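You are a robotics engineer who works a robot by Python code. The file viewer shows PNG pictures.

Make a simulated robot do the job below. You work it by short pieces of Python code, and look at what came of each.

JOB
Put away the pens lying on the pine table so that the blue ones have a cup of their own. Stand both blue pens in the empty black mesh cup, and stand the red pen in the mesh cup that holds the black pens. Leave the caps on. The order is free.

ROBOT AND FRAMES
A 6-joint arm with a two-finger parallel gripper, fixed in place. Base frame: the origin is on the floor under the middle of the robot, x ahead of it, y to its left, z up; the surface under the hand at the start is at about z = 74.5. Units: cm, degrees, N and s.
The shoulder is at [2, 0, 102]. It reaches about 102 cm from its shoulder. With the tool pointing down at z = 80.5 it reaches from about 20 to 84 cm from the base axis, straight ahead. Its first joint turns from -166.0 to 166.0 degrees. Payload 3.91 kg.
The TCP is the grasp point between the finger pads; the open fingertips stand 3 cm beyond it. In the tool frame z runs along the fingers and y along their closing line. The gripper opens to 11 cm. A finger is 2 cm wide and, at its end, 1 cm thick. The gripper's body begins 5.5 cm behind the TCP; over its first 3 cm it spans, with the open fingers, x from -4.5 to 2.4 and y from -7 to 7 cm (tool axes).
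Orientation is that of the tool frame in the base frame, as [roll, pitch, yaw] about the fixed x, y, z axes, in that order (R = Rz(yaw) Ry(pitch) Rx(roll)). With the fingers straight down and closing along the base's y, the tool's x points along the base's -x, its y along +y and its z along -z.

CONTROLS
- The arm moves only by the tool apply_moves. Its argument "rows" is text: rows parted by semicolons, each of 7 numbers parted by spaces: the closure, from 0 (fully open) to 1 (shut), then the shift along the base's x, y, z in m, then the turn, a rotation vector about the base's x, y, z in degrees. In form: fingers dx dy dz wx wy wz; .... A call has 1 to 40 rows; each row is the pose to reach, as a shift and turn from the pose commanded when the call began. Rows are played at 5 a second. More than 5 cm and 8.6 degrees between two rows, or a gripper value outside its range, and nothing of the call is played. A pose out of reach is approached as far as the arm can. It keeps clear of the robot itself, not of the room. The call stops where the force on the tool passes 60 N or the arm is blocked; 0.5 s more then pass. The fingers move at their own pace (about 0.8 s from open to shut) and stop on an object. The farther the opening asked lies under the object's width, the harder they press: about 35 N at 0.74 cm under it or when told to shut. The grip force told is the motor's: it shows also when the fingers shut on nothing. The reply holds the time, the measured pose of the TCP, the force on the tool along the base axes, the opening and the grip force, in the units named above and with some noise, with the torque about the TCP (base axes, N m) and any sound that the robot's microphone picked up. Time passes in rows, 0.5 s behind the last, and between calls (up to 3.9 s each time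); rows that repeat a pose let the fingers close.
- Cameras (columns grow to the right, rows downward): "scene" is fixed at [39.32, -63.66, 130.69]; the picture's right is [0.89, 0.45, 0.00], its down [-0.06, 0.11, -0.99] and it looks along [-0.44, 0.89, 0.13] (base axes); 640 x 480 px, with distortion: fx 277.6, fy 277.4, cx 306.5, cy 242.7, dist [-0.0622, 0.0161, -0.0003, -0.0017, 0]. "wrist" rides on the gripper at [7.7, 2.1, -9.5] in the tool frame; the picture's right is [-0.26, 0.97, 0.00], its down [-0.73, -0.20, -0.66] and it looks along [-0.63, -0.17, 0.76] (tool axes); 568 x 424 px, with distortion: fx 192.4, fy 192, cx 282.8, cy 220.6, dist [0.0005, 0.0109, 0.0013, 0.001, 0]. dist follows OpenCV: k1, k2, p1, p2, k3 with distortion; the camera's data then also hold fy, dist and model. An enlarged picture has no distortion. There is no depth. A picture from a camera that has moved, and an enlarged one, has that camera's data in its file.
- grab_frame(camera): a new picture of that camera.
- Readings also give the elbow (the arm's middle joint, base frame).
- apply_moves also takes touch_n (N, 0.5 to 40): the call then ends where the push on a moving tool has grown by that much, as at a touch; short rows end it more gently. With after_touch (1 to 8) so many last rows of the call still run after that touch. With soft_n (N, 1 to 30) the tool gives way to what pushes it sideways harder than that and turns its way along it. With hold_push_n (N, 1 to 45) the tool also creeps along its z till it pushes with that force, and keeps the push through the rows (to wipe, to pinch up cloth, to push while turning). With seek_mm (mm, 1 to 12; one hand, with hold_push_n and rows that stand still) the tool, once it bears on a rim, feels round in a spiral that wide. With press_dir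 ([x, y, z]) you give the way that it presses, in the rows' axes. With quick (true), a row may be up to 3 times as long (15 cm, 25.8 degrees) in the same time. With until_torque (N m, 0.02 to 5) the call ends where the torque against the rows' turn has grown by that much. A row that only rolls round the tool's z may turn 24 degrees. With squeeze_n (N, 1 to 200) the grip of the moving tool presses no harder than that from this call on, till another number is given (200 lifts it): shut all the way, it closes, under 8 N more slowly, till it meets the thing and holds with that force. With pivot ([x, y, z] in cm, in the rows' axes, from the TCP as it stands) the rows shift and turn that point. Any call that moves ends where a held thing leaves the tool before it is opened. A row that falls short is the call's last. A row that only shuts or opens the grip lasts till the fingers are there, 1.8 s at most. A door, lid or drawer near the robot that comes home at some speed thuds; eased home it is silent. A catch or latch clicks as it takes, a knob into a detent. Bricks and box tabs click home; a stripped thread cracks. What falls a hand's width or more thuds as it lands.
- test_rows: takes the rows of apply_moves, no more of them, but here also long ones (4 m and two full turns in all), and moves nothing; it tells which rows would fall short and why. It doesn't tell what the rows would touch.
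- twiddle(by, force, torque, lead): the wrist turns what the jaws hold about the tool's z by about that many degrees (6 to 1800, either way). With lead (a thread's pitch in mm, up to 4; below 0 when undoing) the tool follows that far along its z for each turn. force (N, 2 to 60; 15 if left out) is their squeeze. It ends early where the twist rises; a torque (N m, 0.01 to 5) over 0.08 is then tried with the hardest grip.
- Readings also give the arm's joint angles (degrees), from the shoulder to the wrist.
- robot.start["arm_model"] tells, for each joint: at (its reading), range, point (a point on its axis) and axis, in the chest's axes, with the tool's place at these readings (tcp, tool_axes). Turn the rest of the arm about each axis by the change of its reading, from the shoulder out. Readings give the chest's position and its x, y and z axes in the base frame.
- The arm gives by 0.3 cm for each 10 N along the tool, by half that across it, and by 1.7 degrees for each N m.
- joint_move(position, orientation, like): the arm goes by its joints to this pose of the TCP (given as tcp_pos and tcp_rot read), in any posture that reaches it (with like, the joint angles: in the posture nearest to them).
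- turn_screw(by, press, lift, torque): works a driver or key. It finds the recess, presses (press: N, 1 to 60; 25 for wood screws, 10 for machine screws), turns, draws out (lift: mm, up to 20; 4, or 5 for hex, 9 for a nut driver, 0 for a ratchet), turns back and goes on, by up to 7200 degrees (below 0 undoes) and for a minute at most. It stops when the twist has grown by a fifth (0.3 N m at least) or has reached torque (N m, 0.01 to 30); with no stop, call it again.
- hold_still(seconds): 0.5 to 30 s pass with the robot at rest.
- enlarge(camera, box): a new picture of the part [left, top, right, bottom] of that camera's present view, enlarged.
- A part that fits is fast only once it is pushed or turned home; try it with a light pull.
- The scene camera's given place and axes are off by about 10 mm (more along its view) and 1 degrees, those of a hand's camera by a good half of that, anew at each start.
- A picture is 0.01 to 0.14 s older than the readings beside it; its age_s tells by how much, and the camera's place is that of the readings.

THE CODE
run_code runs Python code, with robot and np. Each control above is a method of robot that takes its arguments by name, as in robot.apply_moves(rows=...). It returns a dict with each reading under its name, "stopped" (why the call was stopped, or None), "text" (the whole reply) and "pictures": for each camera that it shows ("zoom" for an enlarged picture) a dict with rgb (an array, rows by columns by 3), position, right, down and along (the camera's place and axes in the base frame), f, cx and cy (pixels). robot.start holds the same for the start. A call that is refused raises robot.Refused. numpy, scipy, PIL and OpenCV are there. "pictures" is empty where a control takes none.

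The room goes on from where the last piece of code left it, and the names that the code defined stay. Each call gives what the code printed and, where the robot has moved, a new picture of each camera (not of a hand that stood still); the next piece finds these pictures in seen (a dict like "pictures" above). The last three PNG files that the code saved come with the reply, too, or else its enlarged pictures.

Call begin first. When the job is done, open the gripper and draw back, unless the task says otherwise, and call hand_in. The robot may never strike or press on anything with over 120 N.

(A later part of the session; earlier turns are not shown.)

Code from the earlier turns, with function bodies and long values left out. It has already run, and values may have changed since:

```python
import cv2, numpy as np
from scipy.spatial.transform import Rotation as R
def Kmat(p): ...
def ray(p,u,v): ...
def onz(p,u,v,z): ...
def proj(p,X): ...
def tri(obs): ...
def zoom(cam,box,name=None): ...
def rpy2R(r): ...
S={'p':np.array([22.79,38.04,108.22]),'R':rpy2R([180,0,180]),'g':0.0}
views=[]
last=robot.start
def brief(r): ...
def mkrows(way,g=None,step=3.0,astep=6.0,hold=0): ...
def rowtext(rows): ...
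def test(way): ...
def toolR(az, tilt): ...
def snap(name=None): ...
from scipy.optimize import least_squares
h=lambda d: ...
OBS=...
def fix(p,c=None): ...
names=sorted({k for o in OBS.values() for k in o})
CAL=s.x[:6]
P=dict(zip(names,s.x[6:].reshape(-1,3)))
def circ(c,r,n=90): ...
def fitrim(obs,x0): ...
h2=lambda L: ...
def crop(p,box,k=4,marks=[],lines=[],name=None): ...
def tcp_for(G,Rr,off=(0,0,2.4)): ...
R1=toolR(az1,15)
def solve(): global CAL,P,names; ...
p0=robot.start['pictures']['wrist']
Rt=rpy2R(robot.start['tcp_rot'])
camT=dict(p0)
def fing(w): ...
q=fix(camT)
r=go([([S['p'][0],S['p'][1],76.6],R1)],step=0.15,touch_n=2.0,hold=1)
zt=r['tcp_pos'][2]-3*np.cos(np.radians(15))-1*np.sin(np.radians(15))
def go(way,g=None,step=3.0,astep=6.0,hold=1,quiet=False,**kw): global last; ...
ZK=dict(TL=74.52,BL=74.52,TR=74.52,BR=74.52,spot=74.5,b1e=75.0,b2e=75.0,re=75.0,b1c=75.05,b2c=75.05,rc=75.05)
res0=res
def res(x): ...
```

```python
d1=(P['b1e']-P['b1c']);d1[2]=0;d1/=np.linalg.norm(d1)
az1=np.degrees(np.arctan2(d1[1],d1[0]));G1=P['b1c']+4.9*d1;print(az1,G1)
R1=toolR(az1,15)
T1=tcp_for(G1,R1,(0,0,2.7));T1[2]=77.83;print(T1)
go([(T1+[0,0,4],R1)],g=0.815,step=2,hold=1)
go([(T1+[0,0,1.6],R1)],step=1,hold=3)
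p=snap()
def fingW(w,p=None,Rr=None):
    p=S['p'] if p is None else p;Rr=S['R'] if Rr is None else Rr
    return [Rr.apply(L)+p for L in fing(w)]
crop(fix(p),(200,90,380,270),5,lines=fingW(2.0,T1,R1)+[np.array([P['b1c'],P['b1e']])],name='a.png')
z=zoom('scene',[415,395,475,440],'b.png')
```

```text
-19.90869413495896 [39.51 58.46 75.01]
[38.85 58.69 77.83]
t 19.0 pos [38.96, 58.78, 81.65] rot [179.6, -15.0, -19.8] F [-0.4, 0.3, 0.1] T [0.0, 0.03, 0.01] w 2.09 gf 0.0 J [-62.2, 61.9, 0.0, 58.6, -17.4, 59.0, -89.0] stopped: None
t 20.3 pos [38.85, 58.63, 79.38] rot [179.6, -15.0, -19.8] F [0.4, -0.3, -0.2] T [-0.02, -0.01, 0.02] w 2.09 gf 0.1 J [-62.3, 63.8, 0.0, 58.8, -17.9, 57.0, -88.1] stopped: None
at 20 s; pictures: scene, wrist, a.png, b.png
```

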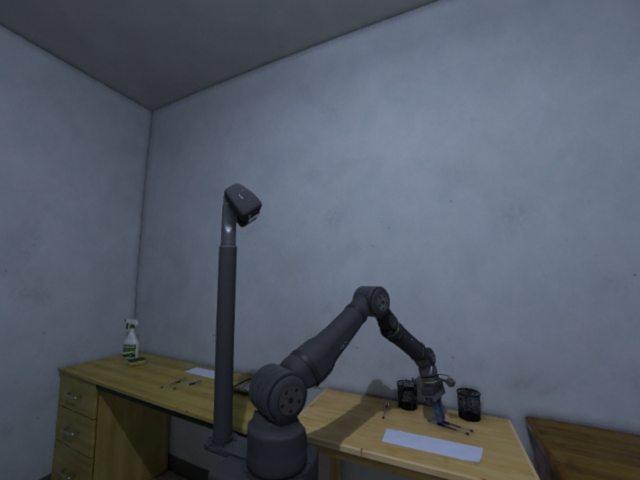

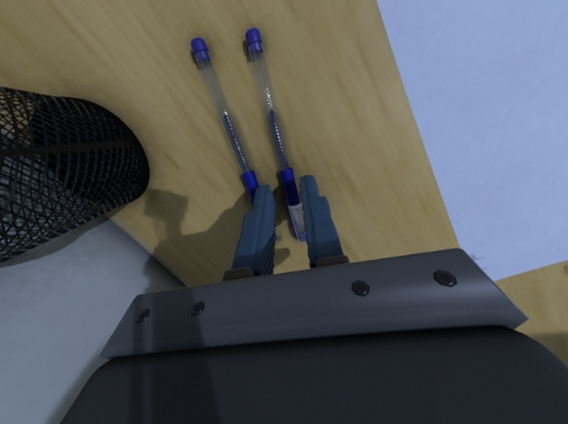

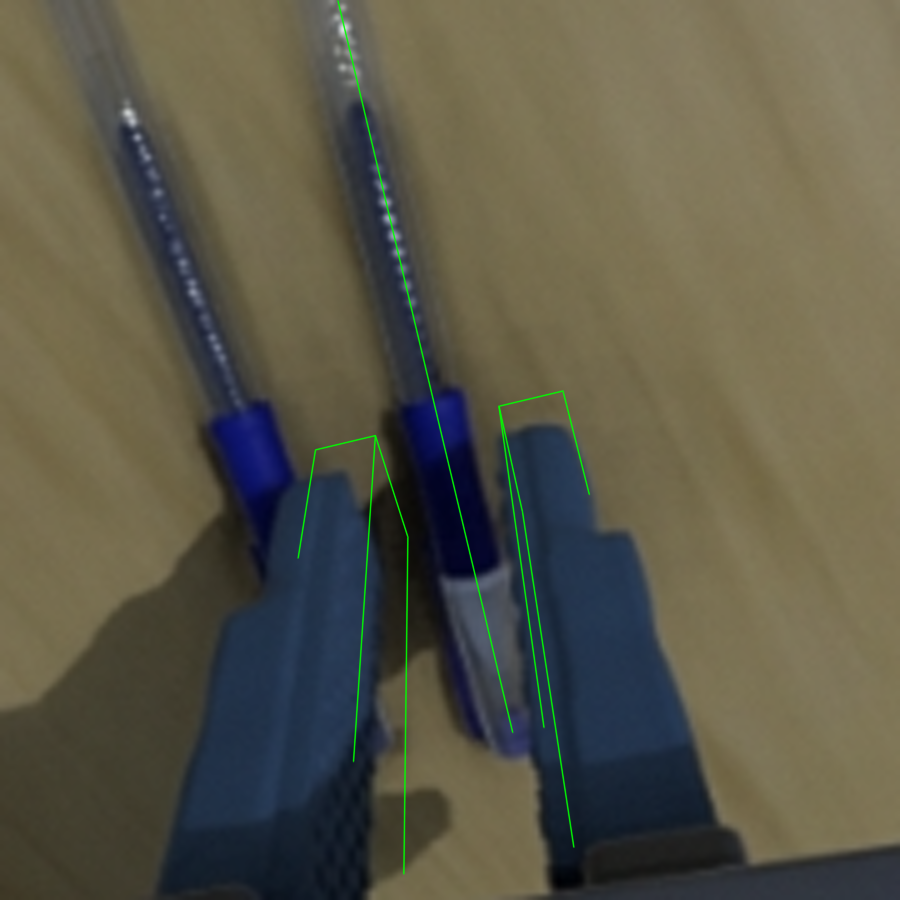

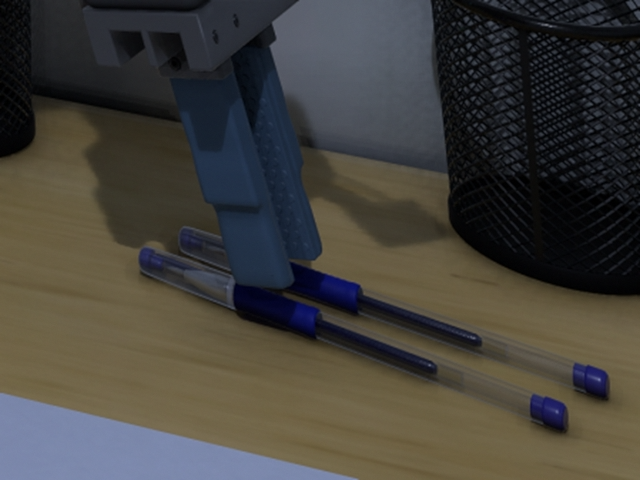

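```python
T1=T1+0.2*d1
r=go([(T1+[0,0,1.2],R1),(T1,R1)],step=0.25,touch_n=4,hold=1)
if not r['stopped']:
    r=go([(T1,R1)],g=1.0,hold=5,squeeze_n=18)
    z=zoom('scene',[415,395,475,440],'a.png')
    r=go([(T1+[0,0,3],R1)],step=0.75,hold=1)
    z=zoom('scene',[415,390,475,435],'b.png')
```

```text
t 22.1 pos [38.96, 58.61, 77.79] rot [179.6, -15.0, -19.8] F [0.4, 0.6, -0.5] T [0.01, 0.0, 0.0] w 2.09 gf 0.0 J [-62.1, 65.3, 0.0, 58.4, -18.1, 55.9, -87.9] stopped: None
t 24.3 pos [38.96, 58.61, 77.8] rot [179.6, -15.0, -19.8] F [-0.6, -0.3, 0.5] T [-0.03, -0.01, -0.02] w 0.93 gf 18.3 J [-62.1, 65.3, 0.0, 58.4, -18.1, 55.9, -87.8] stopped: None
t 25.5 pos [39.02, 58.52, 80.8] rot [179.6, -15.0, -19.8] F [0.0, -0.1, 0.7] T [0.0, 0.0, -0.02] w 0.93 gf 18.3 J [-62.1, 62.5, 0.0, 58.9, -17.6, 58.0, -88.7] stopped: None
at 26 s; pictures: scene, wrist, a.png, b.png
```

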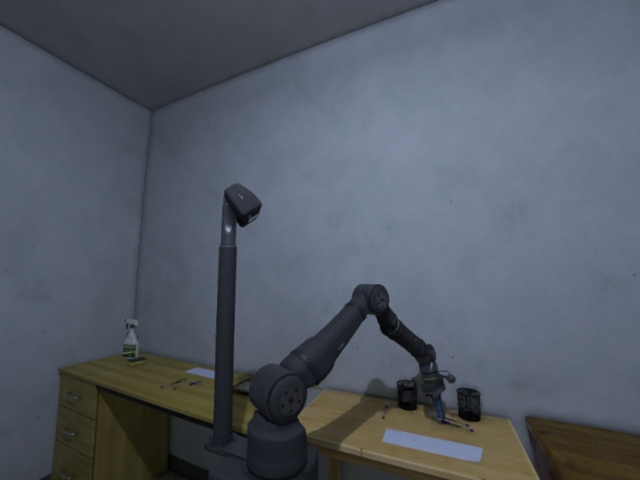

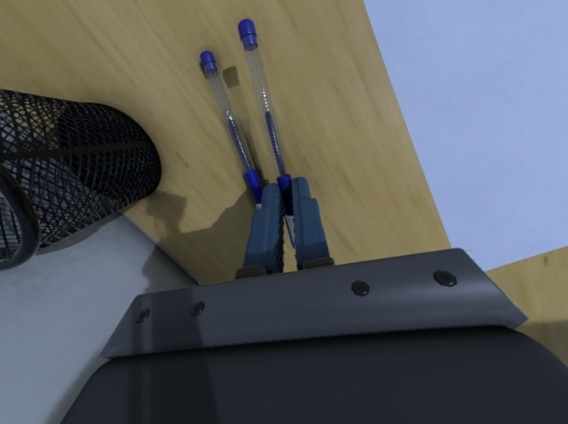

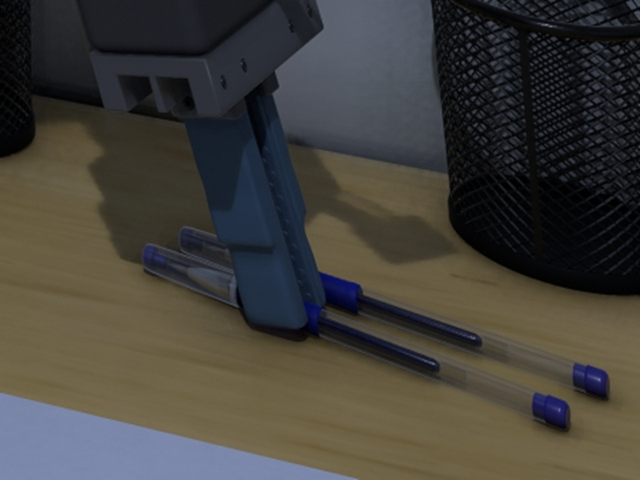

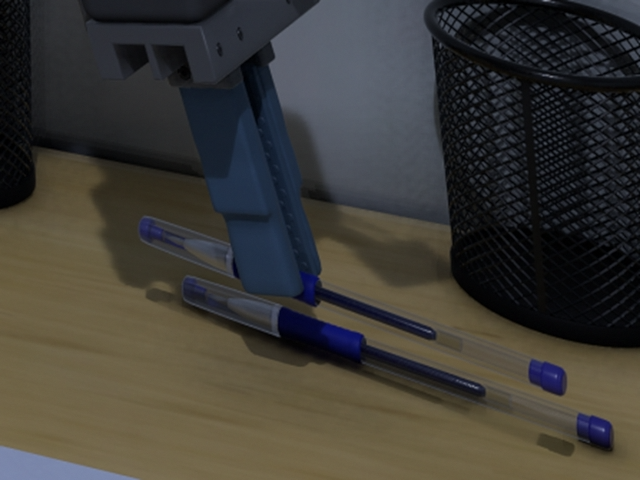

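```python
p=snap()
def intool(u,v):
    o,d=ray(fix(camT),u,v);return o+d*(0-o[1])/d[1]
print(intool(246.5,19),intool(284,176))
# from the pick-up geometry
eT=R1.inv().apply(P['b1e']+0.45*d1-T1);cT=R1.inv().apply(P['b1c']-0.3*d1-T1);print(eT,cT)
obsB=[(fix(views[3]),h2([(274,305),(285,268),(315,255),(355,272),(383,310),(378,355),(345,374),(300,355)])),(fix(views[4]),h2([(190,262),(202,226),(230,212),(266,226),(287,265),(280,308),(245,327),(205,305)])),(fix(views[2]),h2([(455,517),(485,505),(492,485),(428,510)])),(fix(views[5]),h2([(20,186),(100,208),(180,270),(232,340),(243,400),(215,448),(160,458),(80,436),(10,378)]))]
CB,e=fitrim(obsB,[50,70,84,4.3]);print(CB,e)
obsA=[(fix(views[1]),h2([(865,257),(895,268),(910,300),(895,343),(850,373),(820,267)])),(fix(views[2]),h2([(700,479),(735,461),(746,432),(725,403),(650,452),(670,475)])),(fix(views[3]),h2([(489,530),(497,510),(495,552)]))]
CA,e=fitrim(obsA,[25,70,84,4.3]);print(CA,e)
crop(fix(views[5]),(0,60,220,260),4,lines=[circ(CB[:3],CB[3]),circ([CB[0],CB[1],74.5],3.7)],name='a.png')
def poseR(u,azim,dT):
    # rotation that sends the tool-frame pen direction dT (top->bottom) to -u, with the fingers heading toward azim
    u=np.array(u,float);u/=np.linalg.norm(u);dT=dT/np.linalg.norm(dT)
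    def frame(a,b):
        b=b-a*(a@b);b/=np.linalg.norm(b);return np.stack([a,b,np.cross(a,b)],1)
    hd=np.array([np.cos(np.radians(azim)),np.sin(np.radians(azim)),0])
    return R.from_matrix(frame(-u,hd)@frame(dT,np.array([0,0,1.])).T)
eT[1]=0;cT[1]=0
dT=(eT-cT)/np.linalg.norm(eT-cT)
u=np.array([np.tan(np.radians(11)),np.tan(np.radians(9)),1]);u/=np.linalg.norm(u)
RB=poseR(u,80,dT);print(RB.as_matrix())
bot=np.array([CB[0]-1.2,CB[1]-0.3,75.4])
TB=bot-RB.apply(eT);print(TB,'grasp',TB+RB.apply([0,0,2.8]),'top',TB+RB.apply(cT))
Rmid=toolR(265,-5)
way=[(S['p']+[0,-2,17],R1),([44,55,100],Rmid),(TB+u*13+[-1,-9,0],RB),(TB+u*13,RB),(TB,RB)]
test(way);
```

```text
[9.37 0.   7.05] [0.48 0.   4.09]
[9.26 0.   5.55] [-5.27  0.    1.51]
[50.07 70.38 84.36  4.26] 0.15726760540319187
[25.83 70.48 84.37  4.29] 0.10396242174809092
[[-0.22 -0.97  0.09]
 [-0.41  0.17  0.9 ]
 [-0.89  0.16 -0.44]]
[50.43 68.9  86.01] grasp [50.67 71.41 84.8 ] top [51.72 72.4  90.03]
every row is in reach
at 26 s; pictures: scene, wrist, a.png
```

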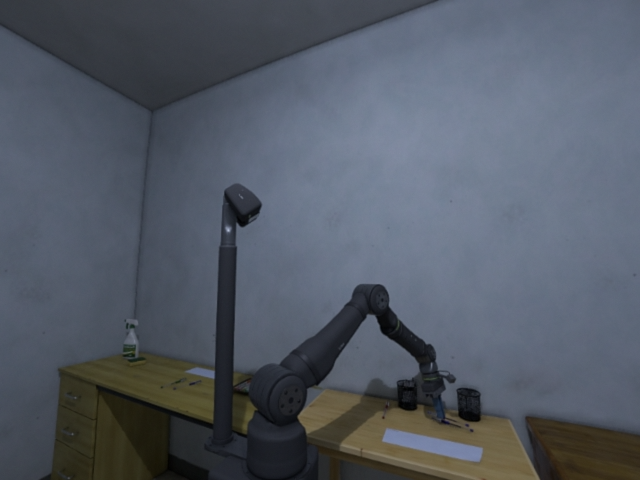

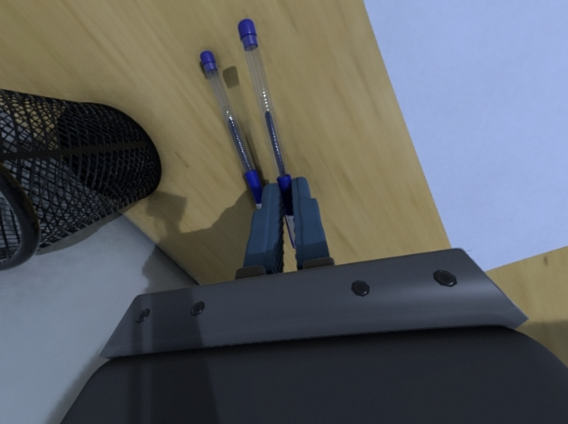

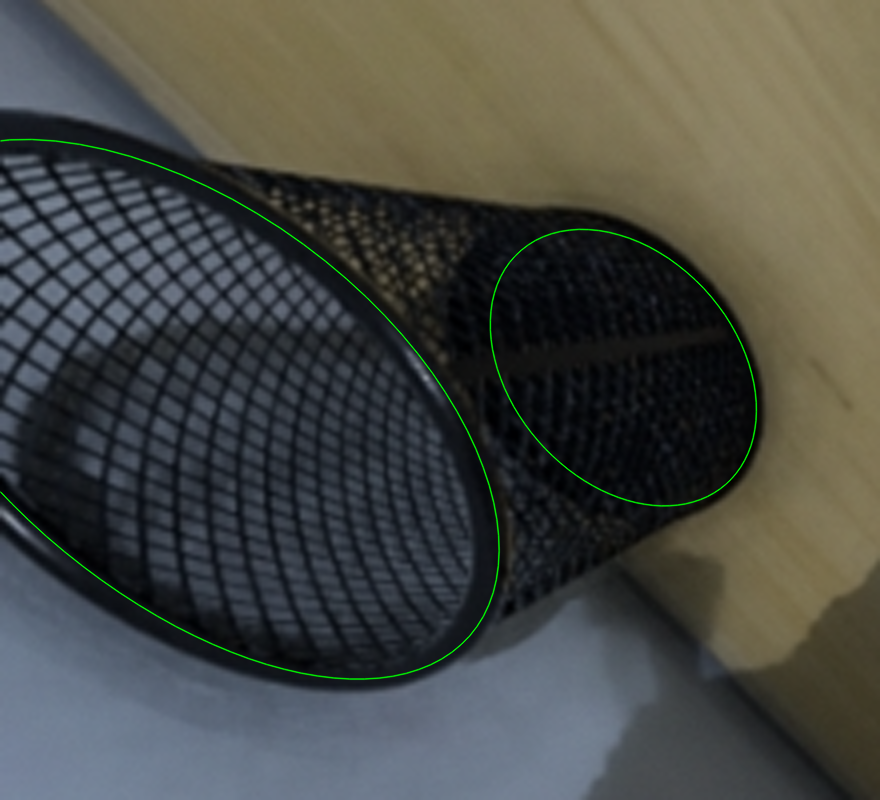

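```python
go([(S['p']+[0,-2,17],R1)],step=2.5,quiet=True)
go([([44,55,101],Rmid)],astep=5)
go([(TB+[-1,-9,13],RB)],astep=4,hold=2)
p=snap()
z=zoom('scene',[400,330,520,440],'b.png')
```

```text
t 31.0 pos [43.97, 54.97, 101.08] rot [179.9, 5.0, -95.1] F [-0.7, 0.0, -0.2] T [-0.04, -0.02, 0.01] w 0.93 gf 18.0 J [-51.8, 47.9, 0.0, 53.7, 2.9, 74.3, -33.8] stopped: None
t 34.8 pos [49.24, 59.9, 99.06] rot [159.1, 62.4, -118.5] F [-0.9, 0.4, 0.2] T [0.03, 0.02, 0.01] w 0.93 gf 18.9 J [-42.3, 48.9, 0.0, 73.7, 89.3, 37.7, -100.3] stopped: None
at 35 s; pictures: scene, wrist, b.png
```

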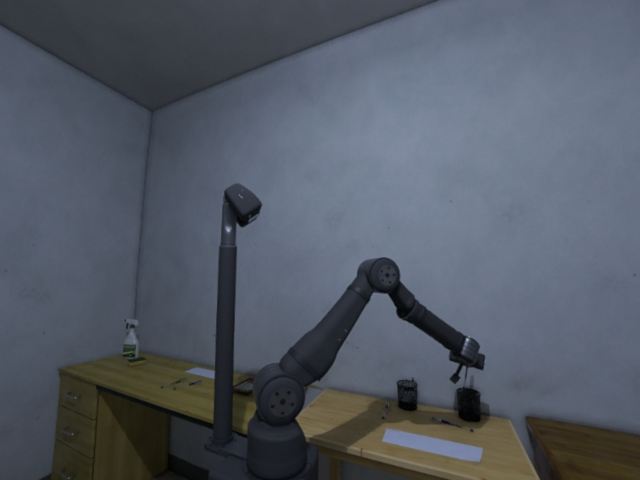

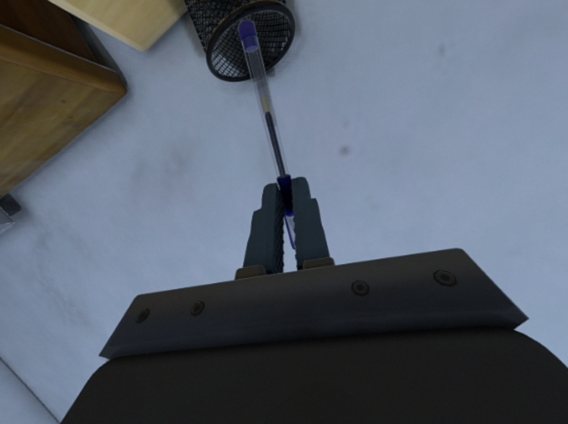

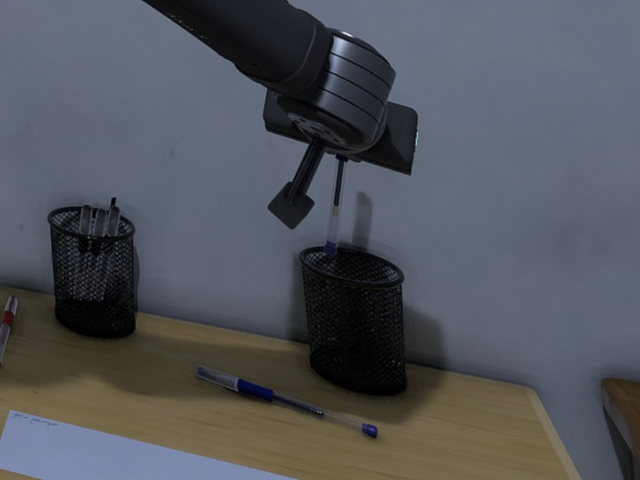

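```python
crop(fix(views[-1]),(170,0,340,120),5,lines=[circ(CB[:3],CB[3])],marks=[S['p']+RB.apply(eT)],name='a.png')
go([(TB+[0,0,13],RB),(TB+[0,0,10.5],RB)],step=1.5,hold=2)
p=snap()
crop(fix(p),(150,0,380,150),4,lines=[circ(CB[:3],CB[3])],marks=[S['p']+RB.apply(eT)],name='b.png')
z=zoom('scene',[435,345,505,425],'c.png')
```

```text
t 37.0 pos [50.33, 68.91, 96.7] rot [159.1, 62.4, -118.4] F [-0.4, 0.3, 0.4] T [0.0, -0.01, 0.04] w 0.93 gf 18.4 J [-47.3, 59.2, 0.0, 57.7, 83.4, 33.7, -90.0] stopped: None
at 37 s; pictures: scene, wrist, a.png, b.png, c.png
```

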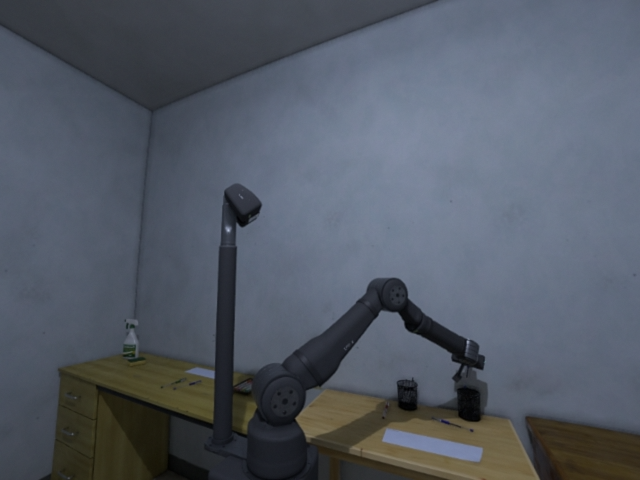

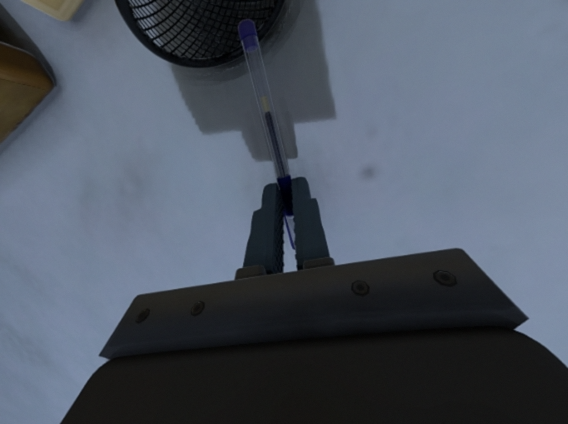

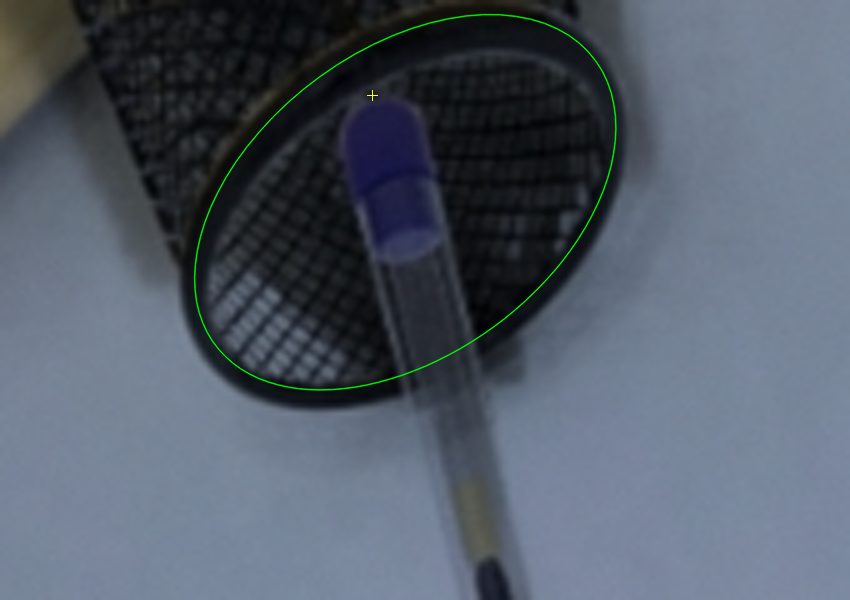

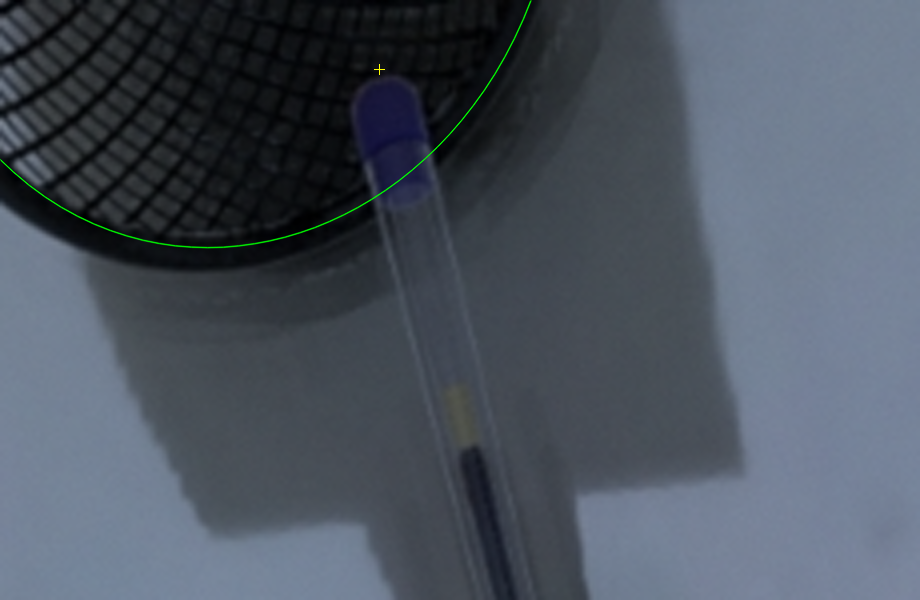

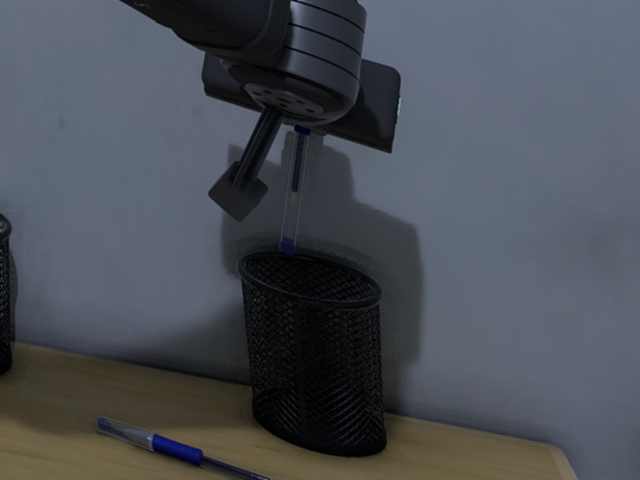

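```python
r=go([(TB+[0,0,0.3],RB)],step=0.5,hold=2,touch_n=3)
p=snap()
crop(fix(p),(120,60,450,290),3,lines=[circ(CB[:3],CB[3])],name='b.png')
z=zoom('scene',[435,360,505,425],'c.png')
```

```text
t 41.8 pos [50.38, 68.88, 86.27] rot [159.1, 62.4, -118.4] F [-0.2, -0.4, 0.3] T [-0.02, -0.03, -0.02] w 0.93 gf 17.9 J [-47.2, 67.9, 0.0, 57.1, 95.7, 33.7, -104.8] stopped: None
at 42 s; pictures: scene, wrist, b.png, c.png
```

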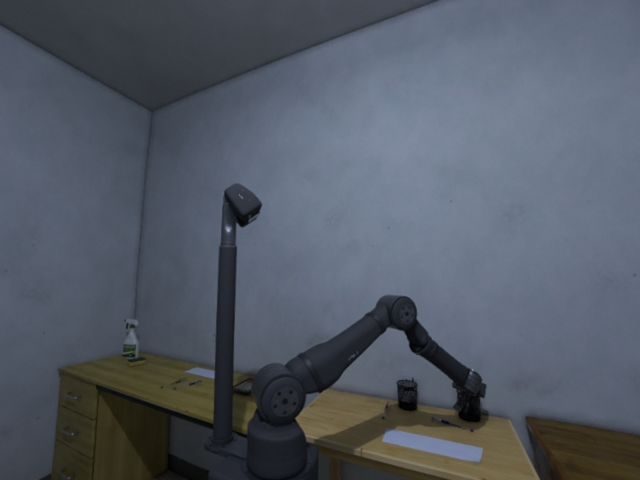

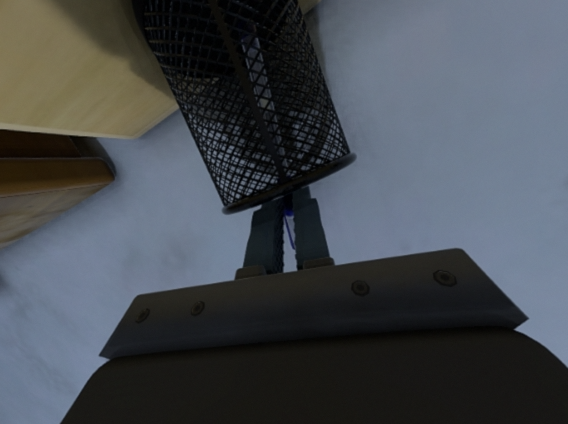

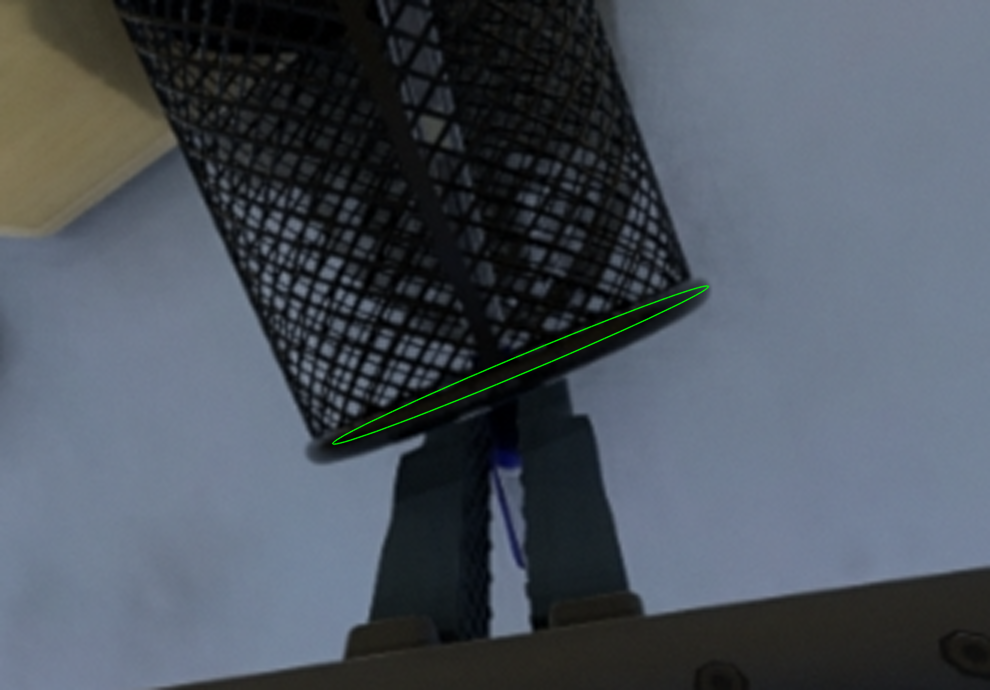

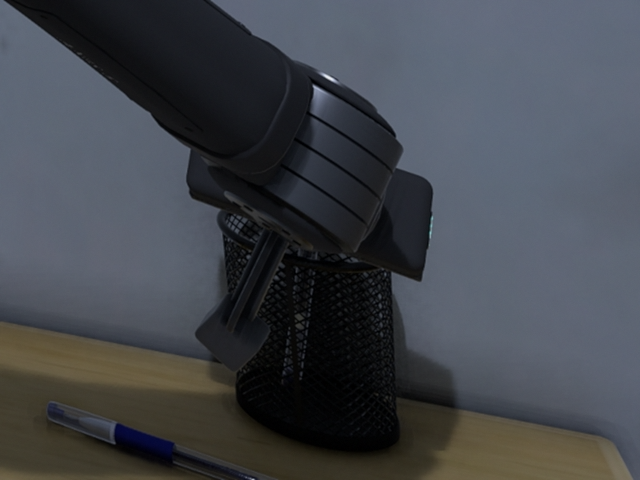

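```python
r=go([(TB+[0,0,-0.25],RB)],step=0.2,hold=1,touch_n=2.5)
r=go([(S['p'],RB)],g=0.79,hold=4)
print(r['text'].splitlines()[-1])
p=snap('a.png')
r=go([(S['p']+RB.apply([0,0,-3])+[0,0,0.5],RB),(S['p']+RB.apply([0,0,-8])+[0,0,4],RB)],step=1,hold=1)
p=snap('b.png')
z=zoom('scene',[435,360,505,425],'c.png')
```

```text
t 42.8 pos [50.34, 68.89, 85.63] rot [159.0, 62.4, -118.4] F [0.9, -0.3, -1.1] T [0.0, -0.01, 0.01] w 0.92 gf 18.4 J [-47.2, 68.5, 0.0, 57.0, 96.3, 33.7, -105.5] stopped: None
t 44.4 pos [50.34, 68.89, 85.63] rot [159.0, 62.4, -118.4] F [-0.4, -0.4, 0.1] T [0.01, -0.01, 0.01] w 2.35 gf 0.1 J [-47.2, 68.5, 0.0, 57.0, 96.3, 33.7, -105.5] stopped: None
chest axes: [[1.0, 0.0, 0.0], [0.0, 1.0, 0.0], [0.0, 0.0, 1.0]]
t 47.2 pos [49.71, 61.86, 93.04] rot [159.1, 62.4, -118.4] F [0.1, -0.5, -0.1] T [-0.02, 0.01, -0.01] w 2.35 gf 0.0 J [-43.4, 55.6, 0.0, 71.0, 95.2, 36.9, -106.9] stopped: None
at 47 s; pictures: scene, wrist, a.png, b.png, c.png
```

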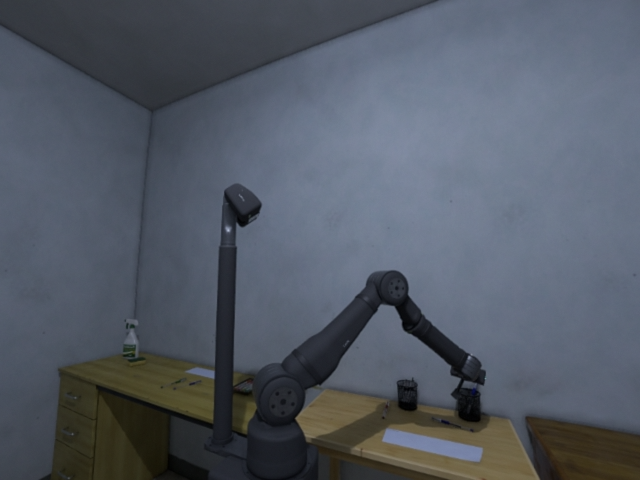

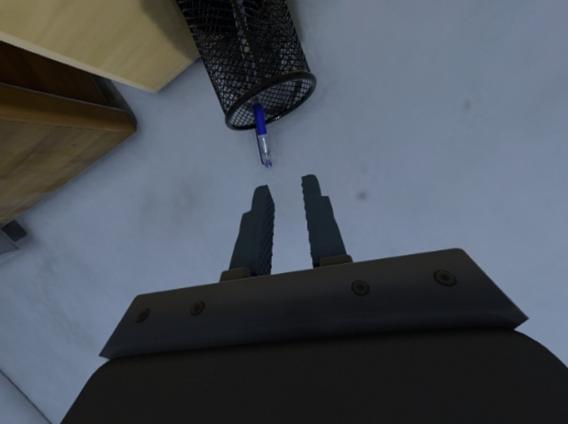

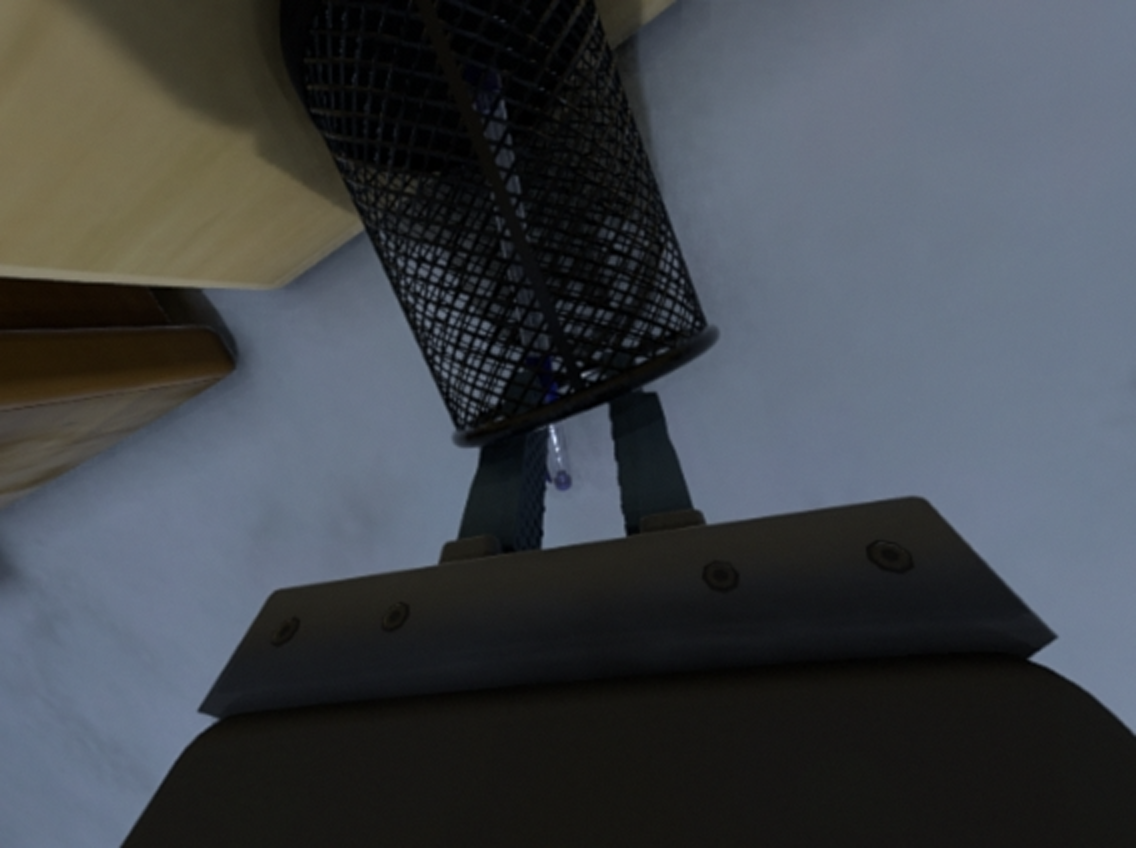

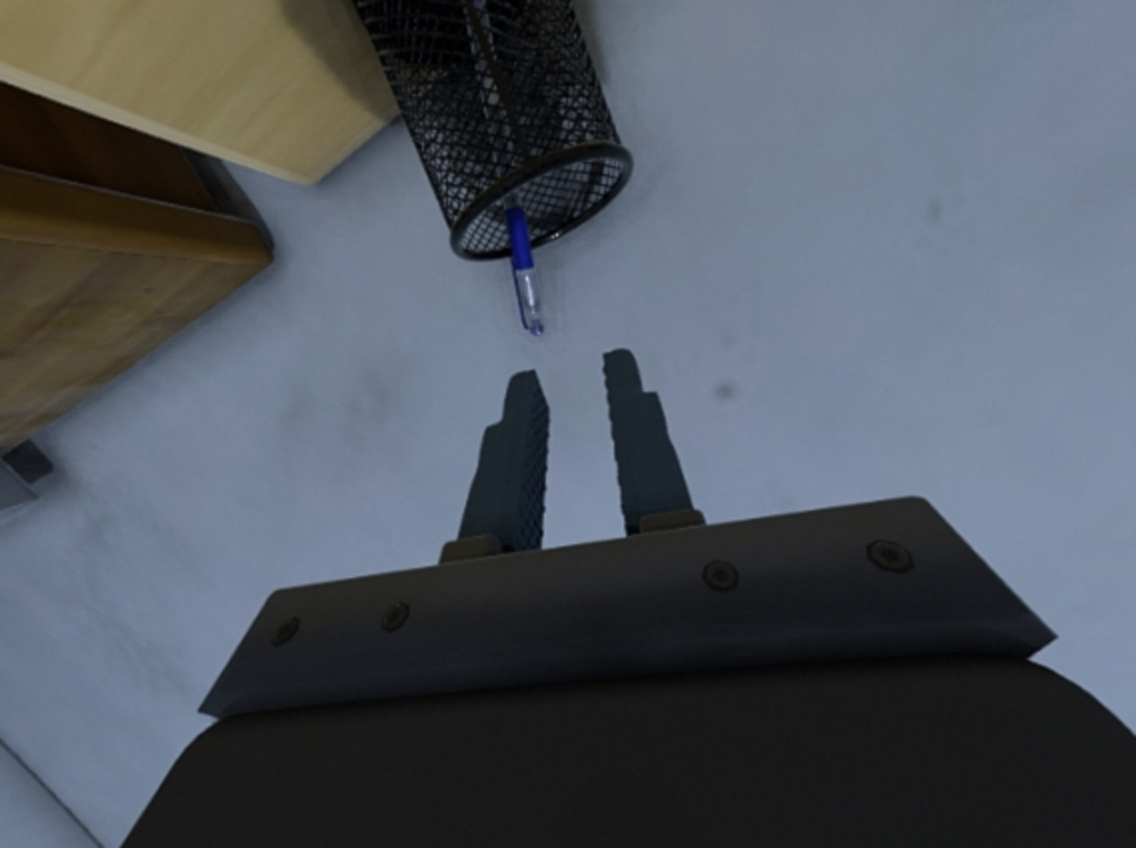

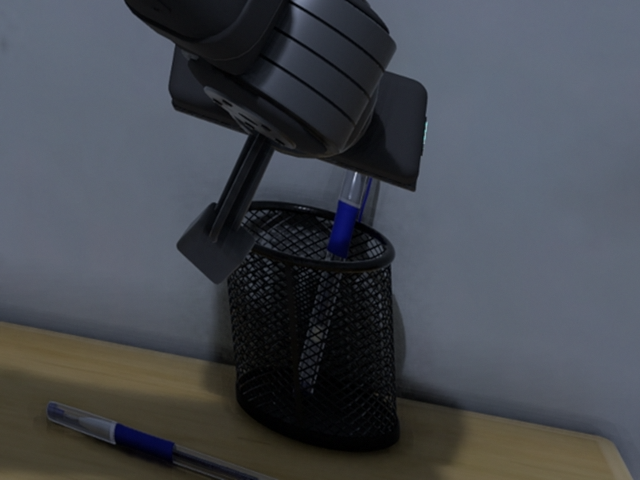

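```python
d2=(P['b2e']-P['b2c']);d2[2]=0;d2/=np.linalg.norm(d2)
az2=np.degrees(np.arctan2(d2[1],d2[0]));G2=P['b2c']+5.1*d2;print(az2,G2)
R2=toolR(az2,15)
T2=tcp_for(G2,R2,(0,0,2.7));T2[2]=77.83;print(T2)
go([(TB+[-1,-10,14],RB),([44,55,101],Rmid)],astep=5,quiet=True)
go([(T2+[0,-2,19],R2)],astep=6)
snap('a.png')
go([(T2+[0,0,5],R2)],g=0.78,step=2,hold=1,quiet=True)
go([(T2+[0,0,1.8],R2)],step=1,hold=2)
p=snap()
crop(fix(p),(200,10,380,270),4,lines=fingW(2.4,T2,R2)+[np.array([P['b2c'],P['b2e']])],name='b.png')
z=zoom('scene',[415,385,485,440],'c.png')
```

```text
-16.913130193891732 [41.16 61.02 75.04]
[40.5  61.22 77.83]
t 54.0 pos [40.35, 59.34, 96.73] rot [179.6, -14.9, -16.8] F [0.1, -0.4, 0.1] T [0.0, -0.03, -0.04] w 2.35 gf 0.1 J [-61.3, 52.7, 0.0, 52.3, -15.4, 72.9, -97.6] stopped: None
t 57.3 pos [40.34, 61.16, 79.65] rot [179.6, -15.1, -16.8] F [-0.1, 0.5, 0.6] T [-0.01, 0.03, -0.05] w 2.42 gf 0.0 J [-62.1, 67.0, 0.0, 51.6, -17.1, 60.0, -92.6] stopped: None
at 57 s; pictures: scene, wrist, a.png, b.png, c.png
```

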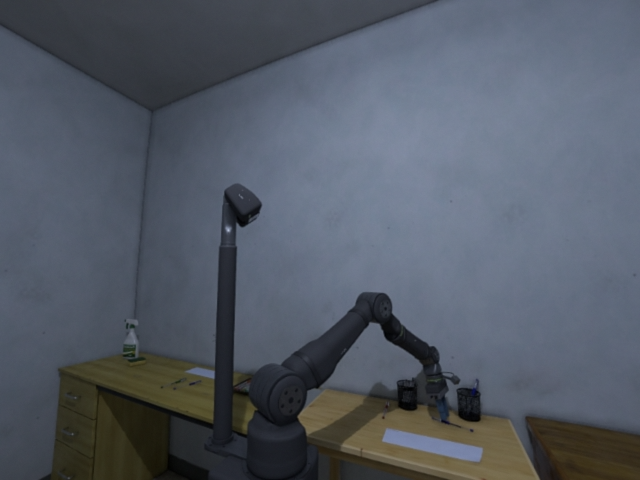

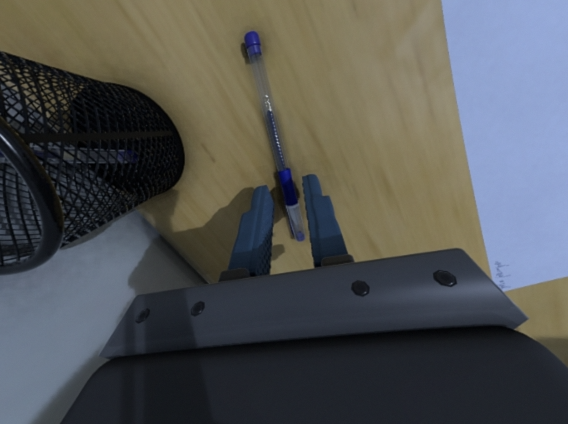

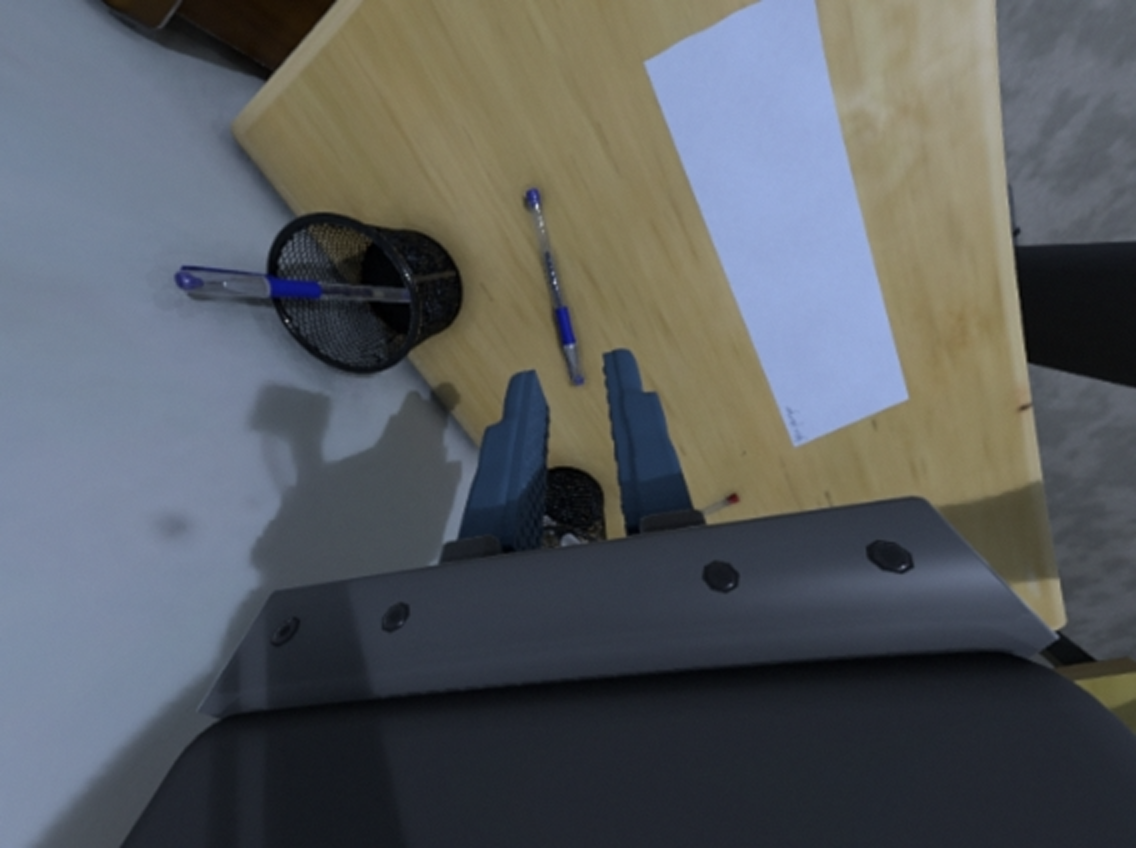

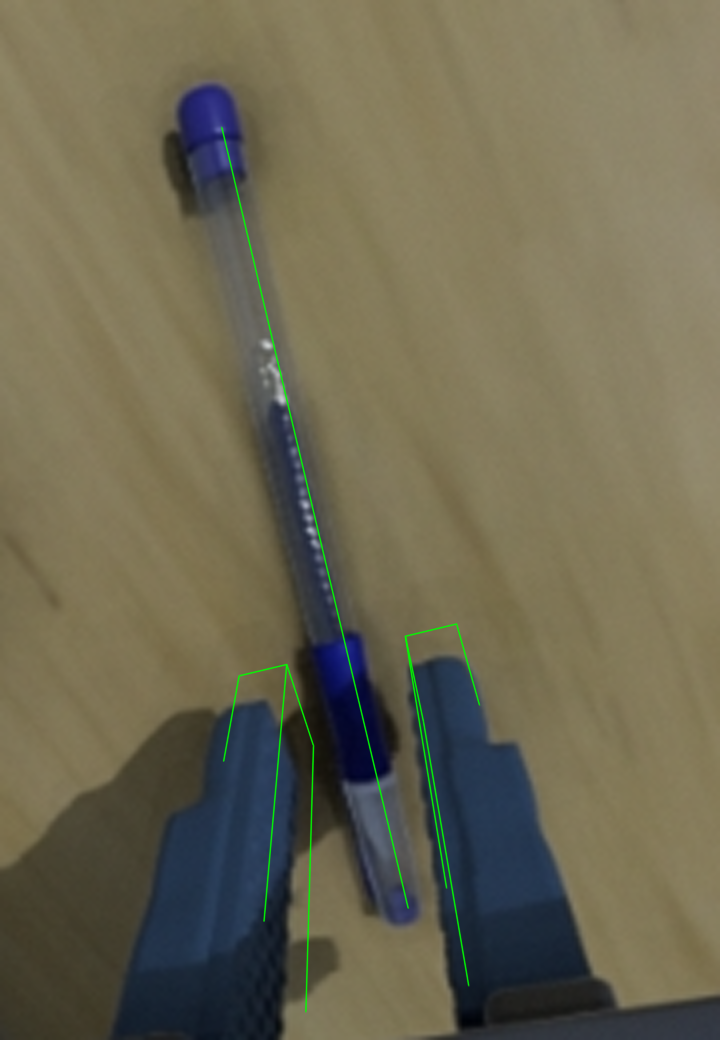

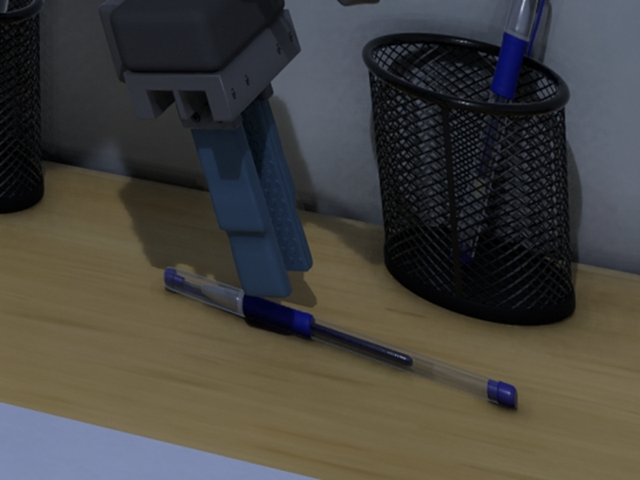

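```python
T2=T2+[0.1,0.03,0]
r=go([(T2+[0,0,1.2],R2),(T2,R2)],step=0.25,touch_n=4,hold=1)
if not r['stopped']:
    r=go([(T2,R2)],g=1.0,hold=5,squeeze_n=18)
    z=zoom('scene',[415,395,475,440],'a.png')
    r=go([(T2+[0,0,3],R2)],step=0.75,hold=1)
    z=zoom('scene',[420,390,480,435],'b.png')
print(len(views))
vA,vB,vC,vD=fix(views[-4]),fix(views[-3]),fix(views[-2]),fix(views[-1])
hh=lambda u,v:((u-.5)/2,(v-.5)/2)
top1=tri([(vA,*hh(561,481)),(vB,*hh(535,327)),(vC,*hh(186,280))]);print(top1)
bot1=tri([(vA,*hh(487,90)),(vD,132,156)]);print(bot1)
print(tri([(vB,*hh(515,211)),(vC,*hh(321,291))]))
```

```text
t 59.3 pos [40.49, 61.19, 77.88] rot [179.7, -15.1, -16.8] F [0.2, -0.3, -0.3] T [-0.01, 0.02, 0.0] w 2.42 gf 0.2 J [-62.0, 68.7, 0.0, 51.0, -17.3, 58.9, -92.3] stopped: None
t 61.5 pos [40.48, 61.2, 77.9] rot [179.7, -15.0, -16.8] F [0.4, 0.1, 1.0] T [-0.01, 0.05, 0.01] w 0.94 gf 21.3 J [-62.0, 68.7, 0.0, 51.0, -17.3, 58.9, -92.4] stopped: None
t 62.8 pos [40.72, 61.41, 80.77] rot [179.7, -15.1, -16.8] F [0.0, 0.5, 0.1] T [0.01, 0.0, 0.01] w 0.94 gf 21.2 J [-62.0, 66.3, 0.0, 51.0, -16.9, 61.2, -93.2] stopped: None
16
(array([53.83, 73.76, 88.64]), [0.11, 0.16, 0.24])
(array([49.33, 70.09, 75.86]), [0.13, 0.13])
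(array([51.65, 71.93, 83.1 ]), [0.25, 0.25])
at 63 s; pictures: scene, wrist, a.png, b.png
```

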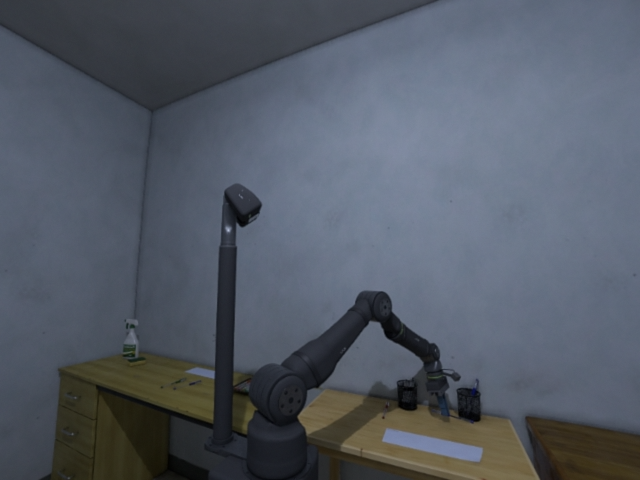

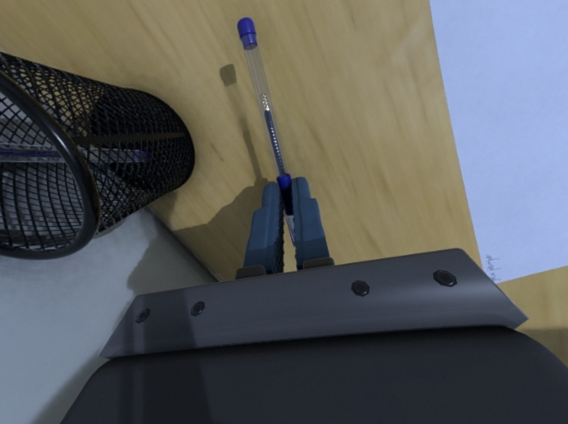

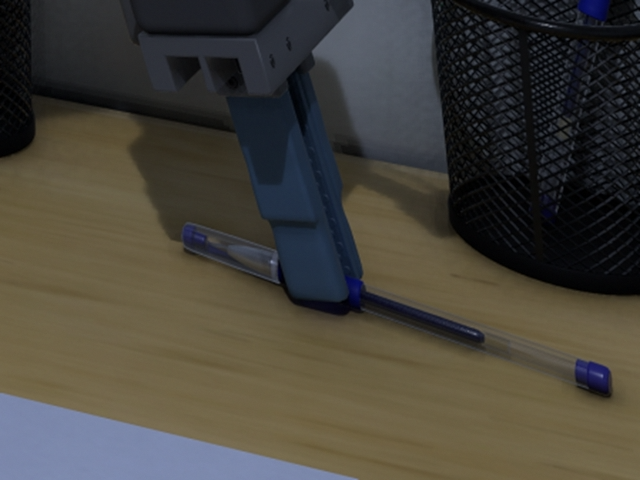

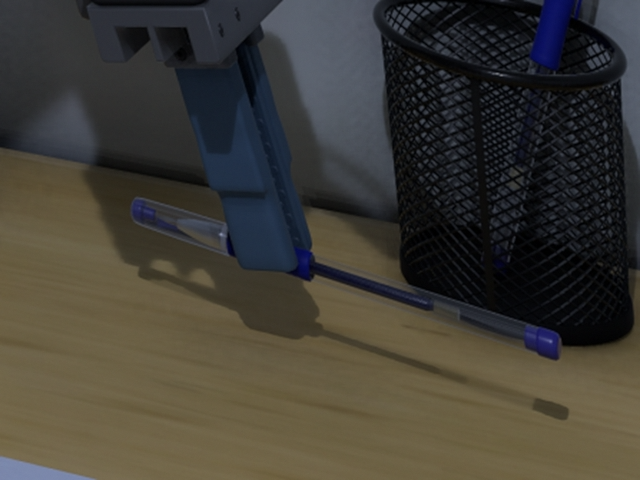

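```python
def box(x0,x1,y0,y1,z0,z1,s=0.25):
    g=np.meshgrid(*[np.linspace(a,b,max(2,int(abs(b-a)/s)+1)) for a,b in[(x0,x1),(y0,y1),(z0,z1)]]);return np.stack([a.ravel() for a in g],1)
def handpts(w):
    L=[]
    for s in(1,-1):
        L+=[box(-1,1,s*w/2,s*(w/2+1),0,3),box(-1.1,1.1,s*w/2,s*(w/2+1.8),-5.5,0.1,0.3)]
    L+=[box(-4.5,2.4,-7,7,-8.5,-5.5,0.7),box(-4.5,3.5,-7.5,7.5,-13,-8.5,0.9),box(5.5,10.5,-0.3,4.5,-13,-8.5,0.8),box(-4,4,-4,4,-24,-13,1)]
    return np.concatenate(L)
def segd(X,a,b):
    a,b=np.array(a,float),np.array(b,float);t=np.clip((X-a)@(b-a)/((b-a)@(b-a)),0,1);return np.linalg.norm(X-a-t[:,None]*(b-a),axis=1)
def cupd(X,C):
    rr=np.hypot(X[:,0]-C[0],X[:,1]-C[1]);return np.hypot(rr-4.35,np.maximum(X[:,2]-84.45,0))-0.22
CB=np.array([50.25,70.4,84.45,4.35])
pen1=([49.1,69.9,75],[53.9,73.8,88.9])
def clear(T,Rr,w,C,pens,e=None,c=None):
    e=eT if e is None else e;c=cT if c is None else c
    X=Rr.apply(handpts(w))+T;Y=Rr.apply(np.linspace(e,c,60))+T
    return dict(rim=round(cupd(X,C).min(),2),pens=[round(segd(X,*q).min()-0.55,2) for q in pens],wall=round(75-X[:,1].max(),1),table=round(X[:,2].min()-74.5,1),pp=[round(segd(Y,*q).min()-1.05,2) for q in pens],pr=round(cupd(Y,C).min()-0.5,2))
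print('first release',clear(TB+[0,0,-0.35],RB,2.35,CB,[]))
for lx,ly,azm,b in [(-9,10,88,[51.5,68.4,75.4]),(-6,12,85,[51.0,68.2,75.3]),(-8,11,88,[51.3,68.3,75.3]),(10,6,80,[48.6,68.2,75.4])]:
    u=np.array([np.tan(np.radians(lx)),np.tan(np.radians(ly)),1]);Rr=poseR(u,azm,dT);T=np.array(b)-Rr.apply(eT)
    print(lx,ly,azm,T,clear(T,Rr,2.1,CB,[pen1]),[clear(T+[0,0,dz],Rr,1,CB,[pen1])['pens'] for dz in(2,4,6)])
```

```text
first release {'rim': np.float64(-0.05), 'pens': [], 'wall': np.float64(2.6), 'table': np.float64(5.5), 'pp': [], 'pr': np.float64(2.22)}
-9 10 88 [49.72 67.37 85.99] {'rim': np.float64(-0.1), 'pens': [np.float64(2.0)], 'wall': np.float64(4.4), 'table': np.float64(4.9), 'pp': [np.float64(0.95)], 'pr': np.float64(1.27)} [[np.float64(2.86)], [np.float64(3.58)], [np.float64(4.32)]]
-6 12 85 [49.62 67.56 85.99] {'rim': np.float64(-0.01), 'pens': [np.float64(1.86)], 'wall': np.float64(4.2), 'table': np.float64(5.5), 'pp': [np.float64(0.93)], 'pr': np.float64(1.31)} [[np.float64(2.73)], [np.float64(3.5)], [np.float64(4.27)]]
-8 11 88 [49.7  67.46 85.94] {'rim': np.float64(-0.12), 'pens': [np.float64(1.88)], 'wall': np.float64(4.3), 'table': np.float64(5.2), 'pp': [np.float64(0.93)], 'pr': np.float64(1.28)} [[np.float64(2.76)], [np.float64(3.51)], [np.float64(4.25)]]
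10 6 80 [49.96 66.47 85.97] {'rim': np.float64(-0.13), 'pens': [np.float64(2.87)], 'wall': np.float64(5.1), 'table': np.float64(5.2), 'pp': [np.float64(0.77)], 'pr': np.float64(0.88)} [[np.float64(3.52)], [np.float64(4.22)], [np.float64(4.98)]]
at 63 s; pictures: none, as the robot has not moved
```

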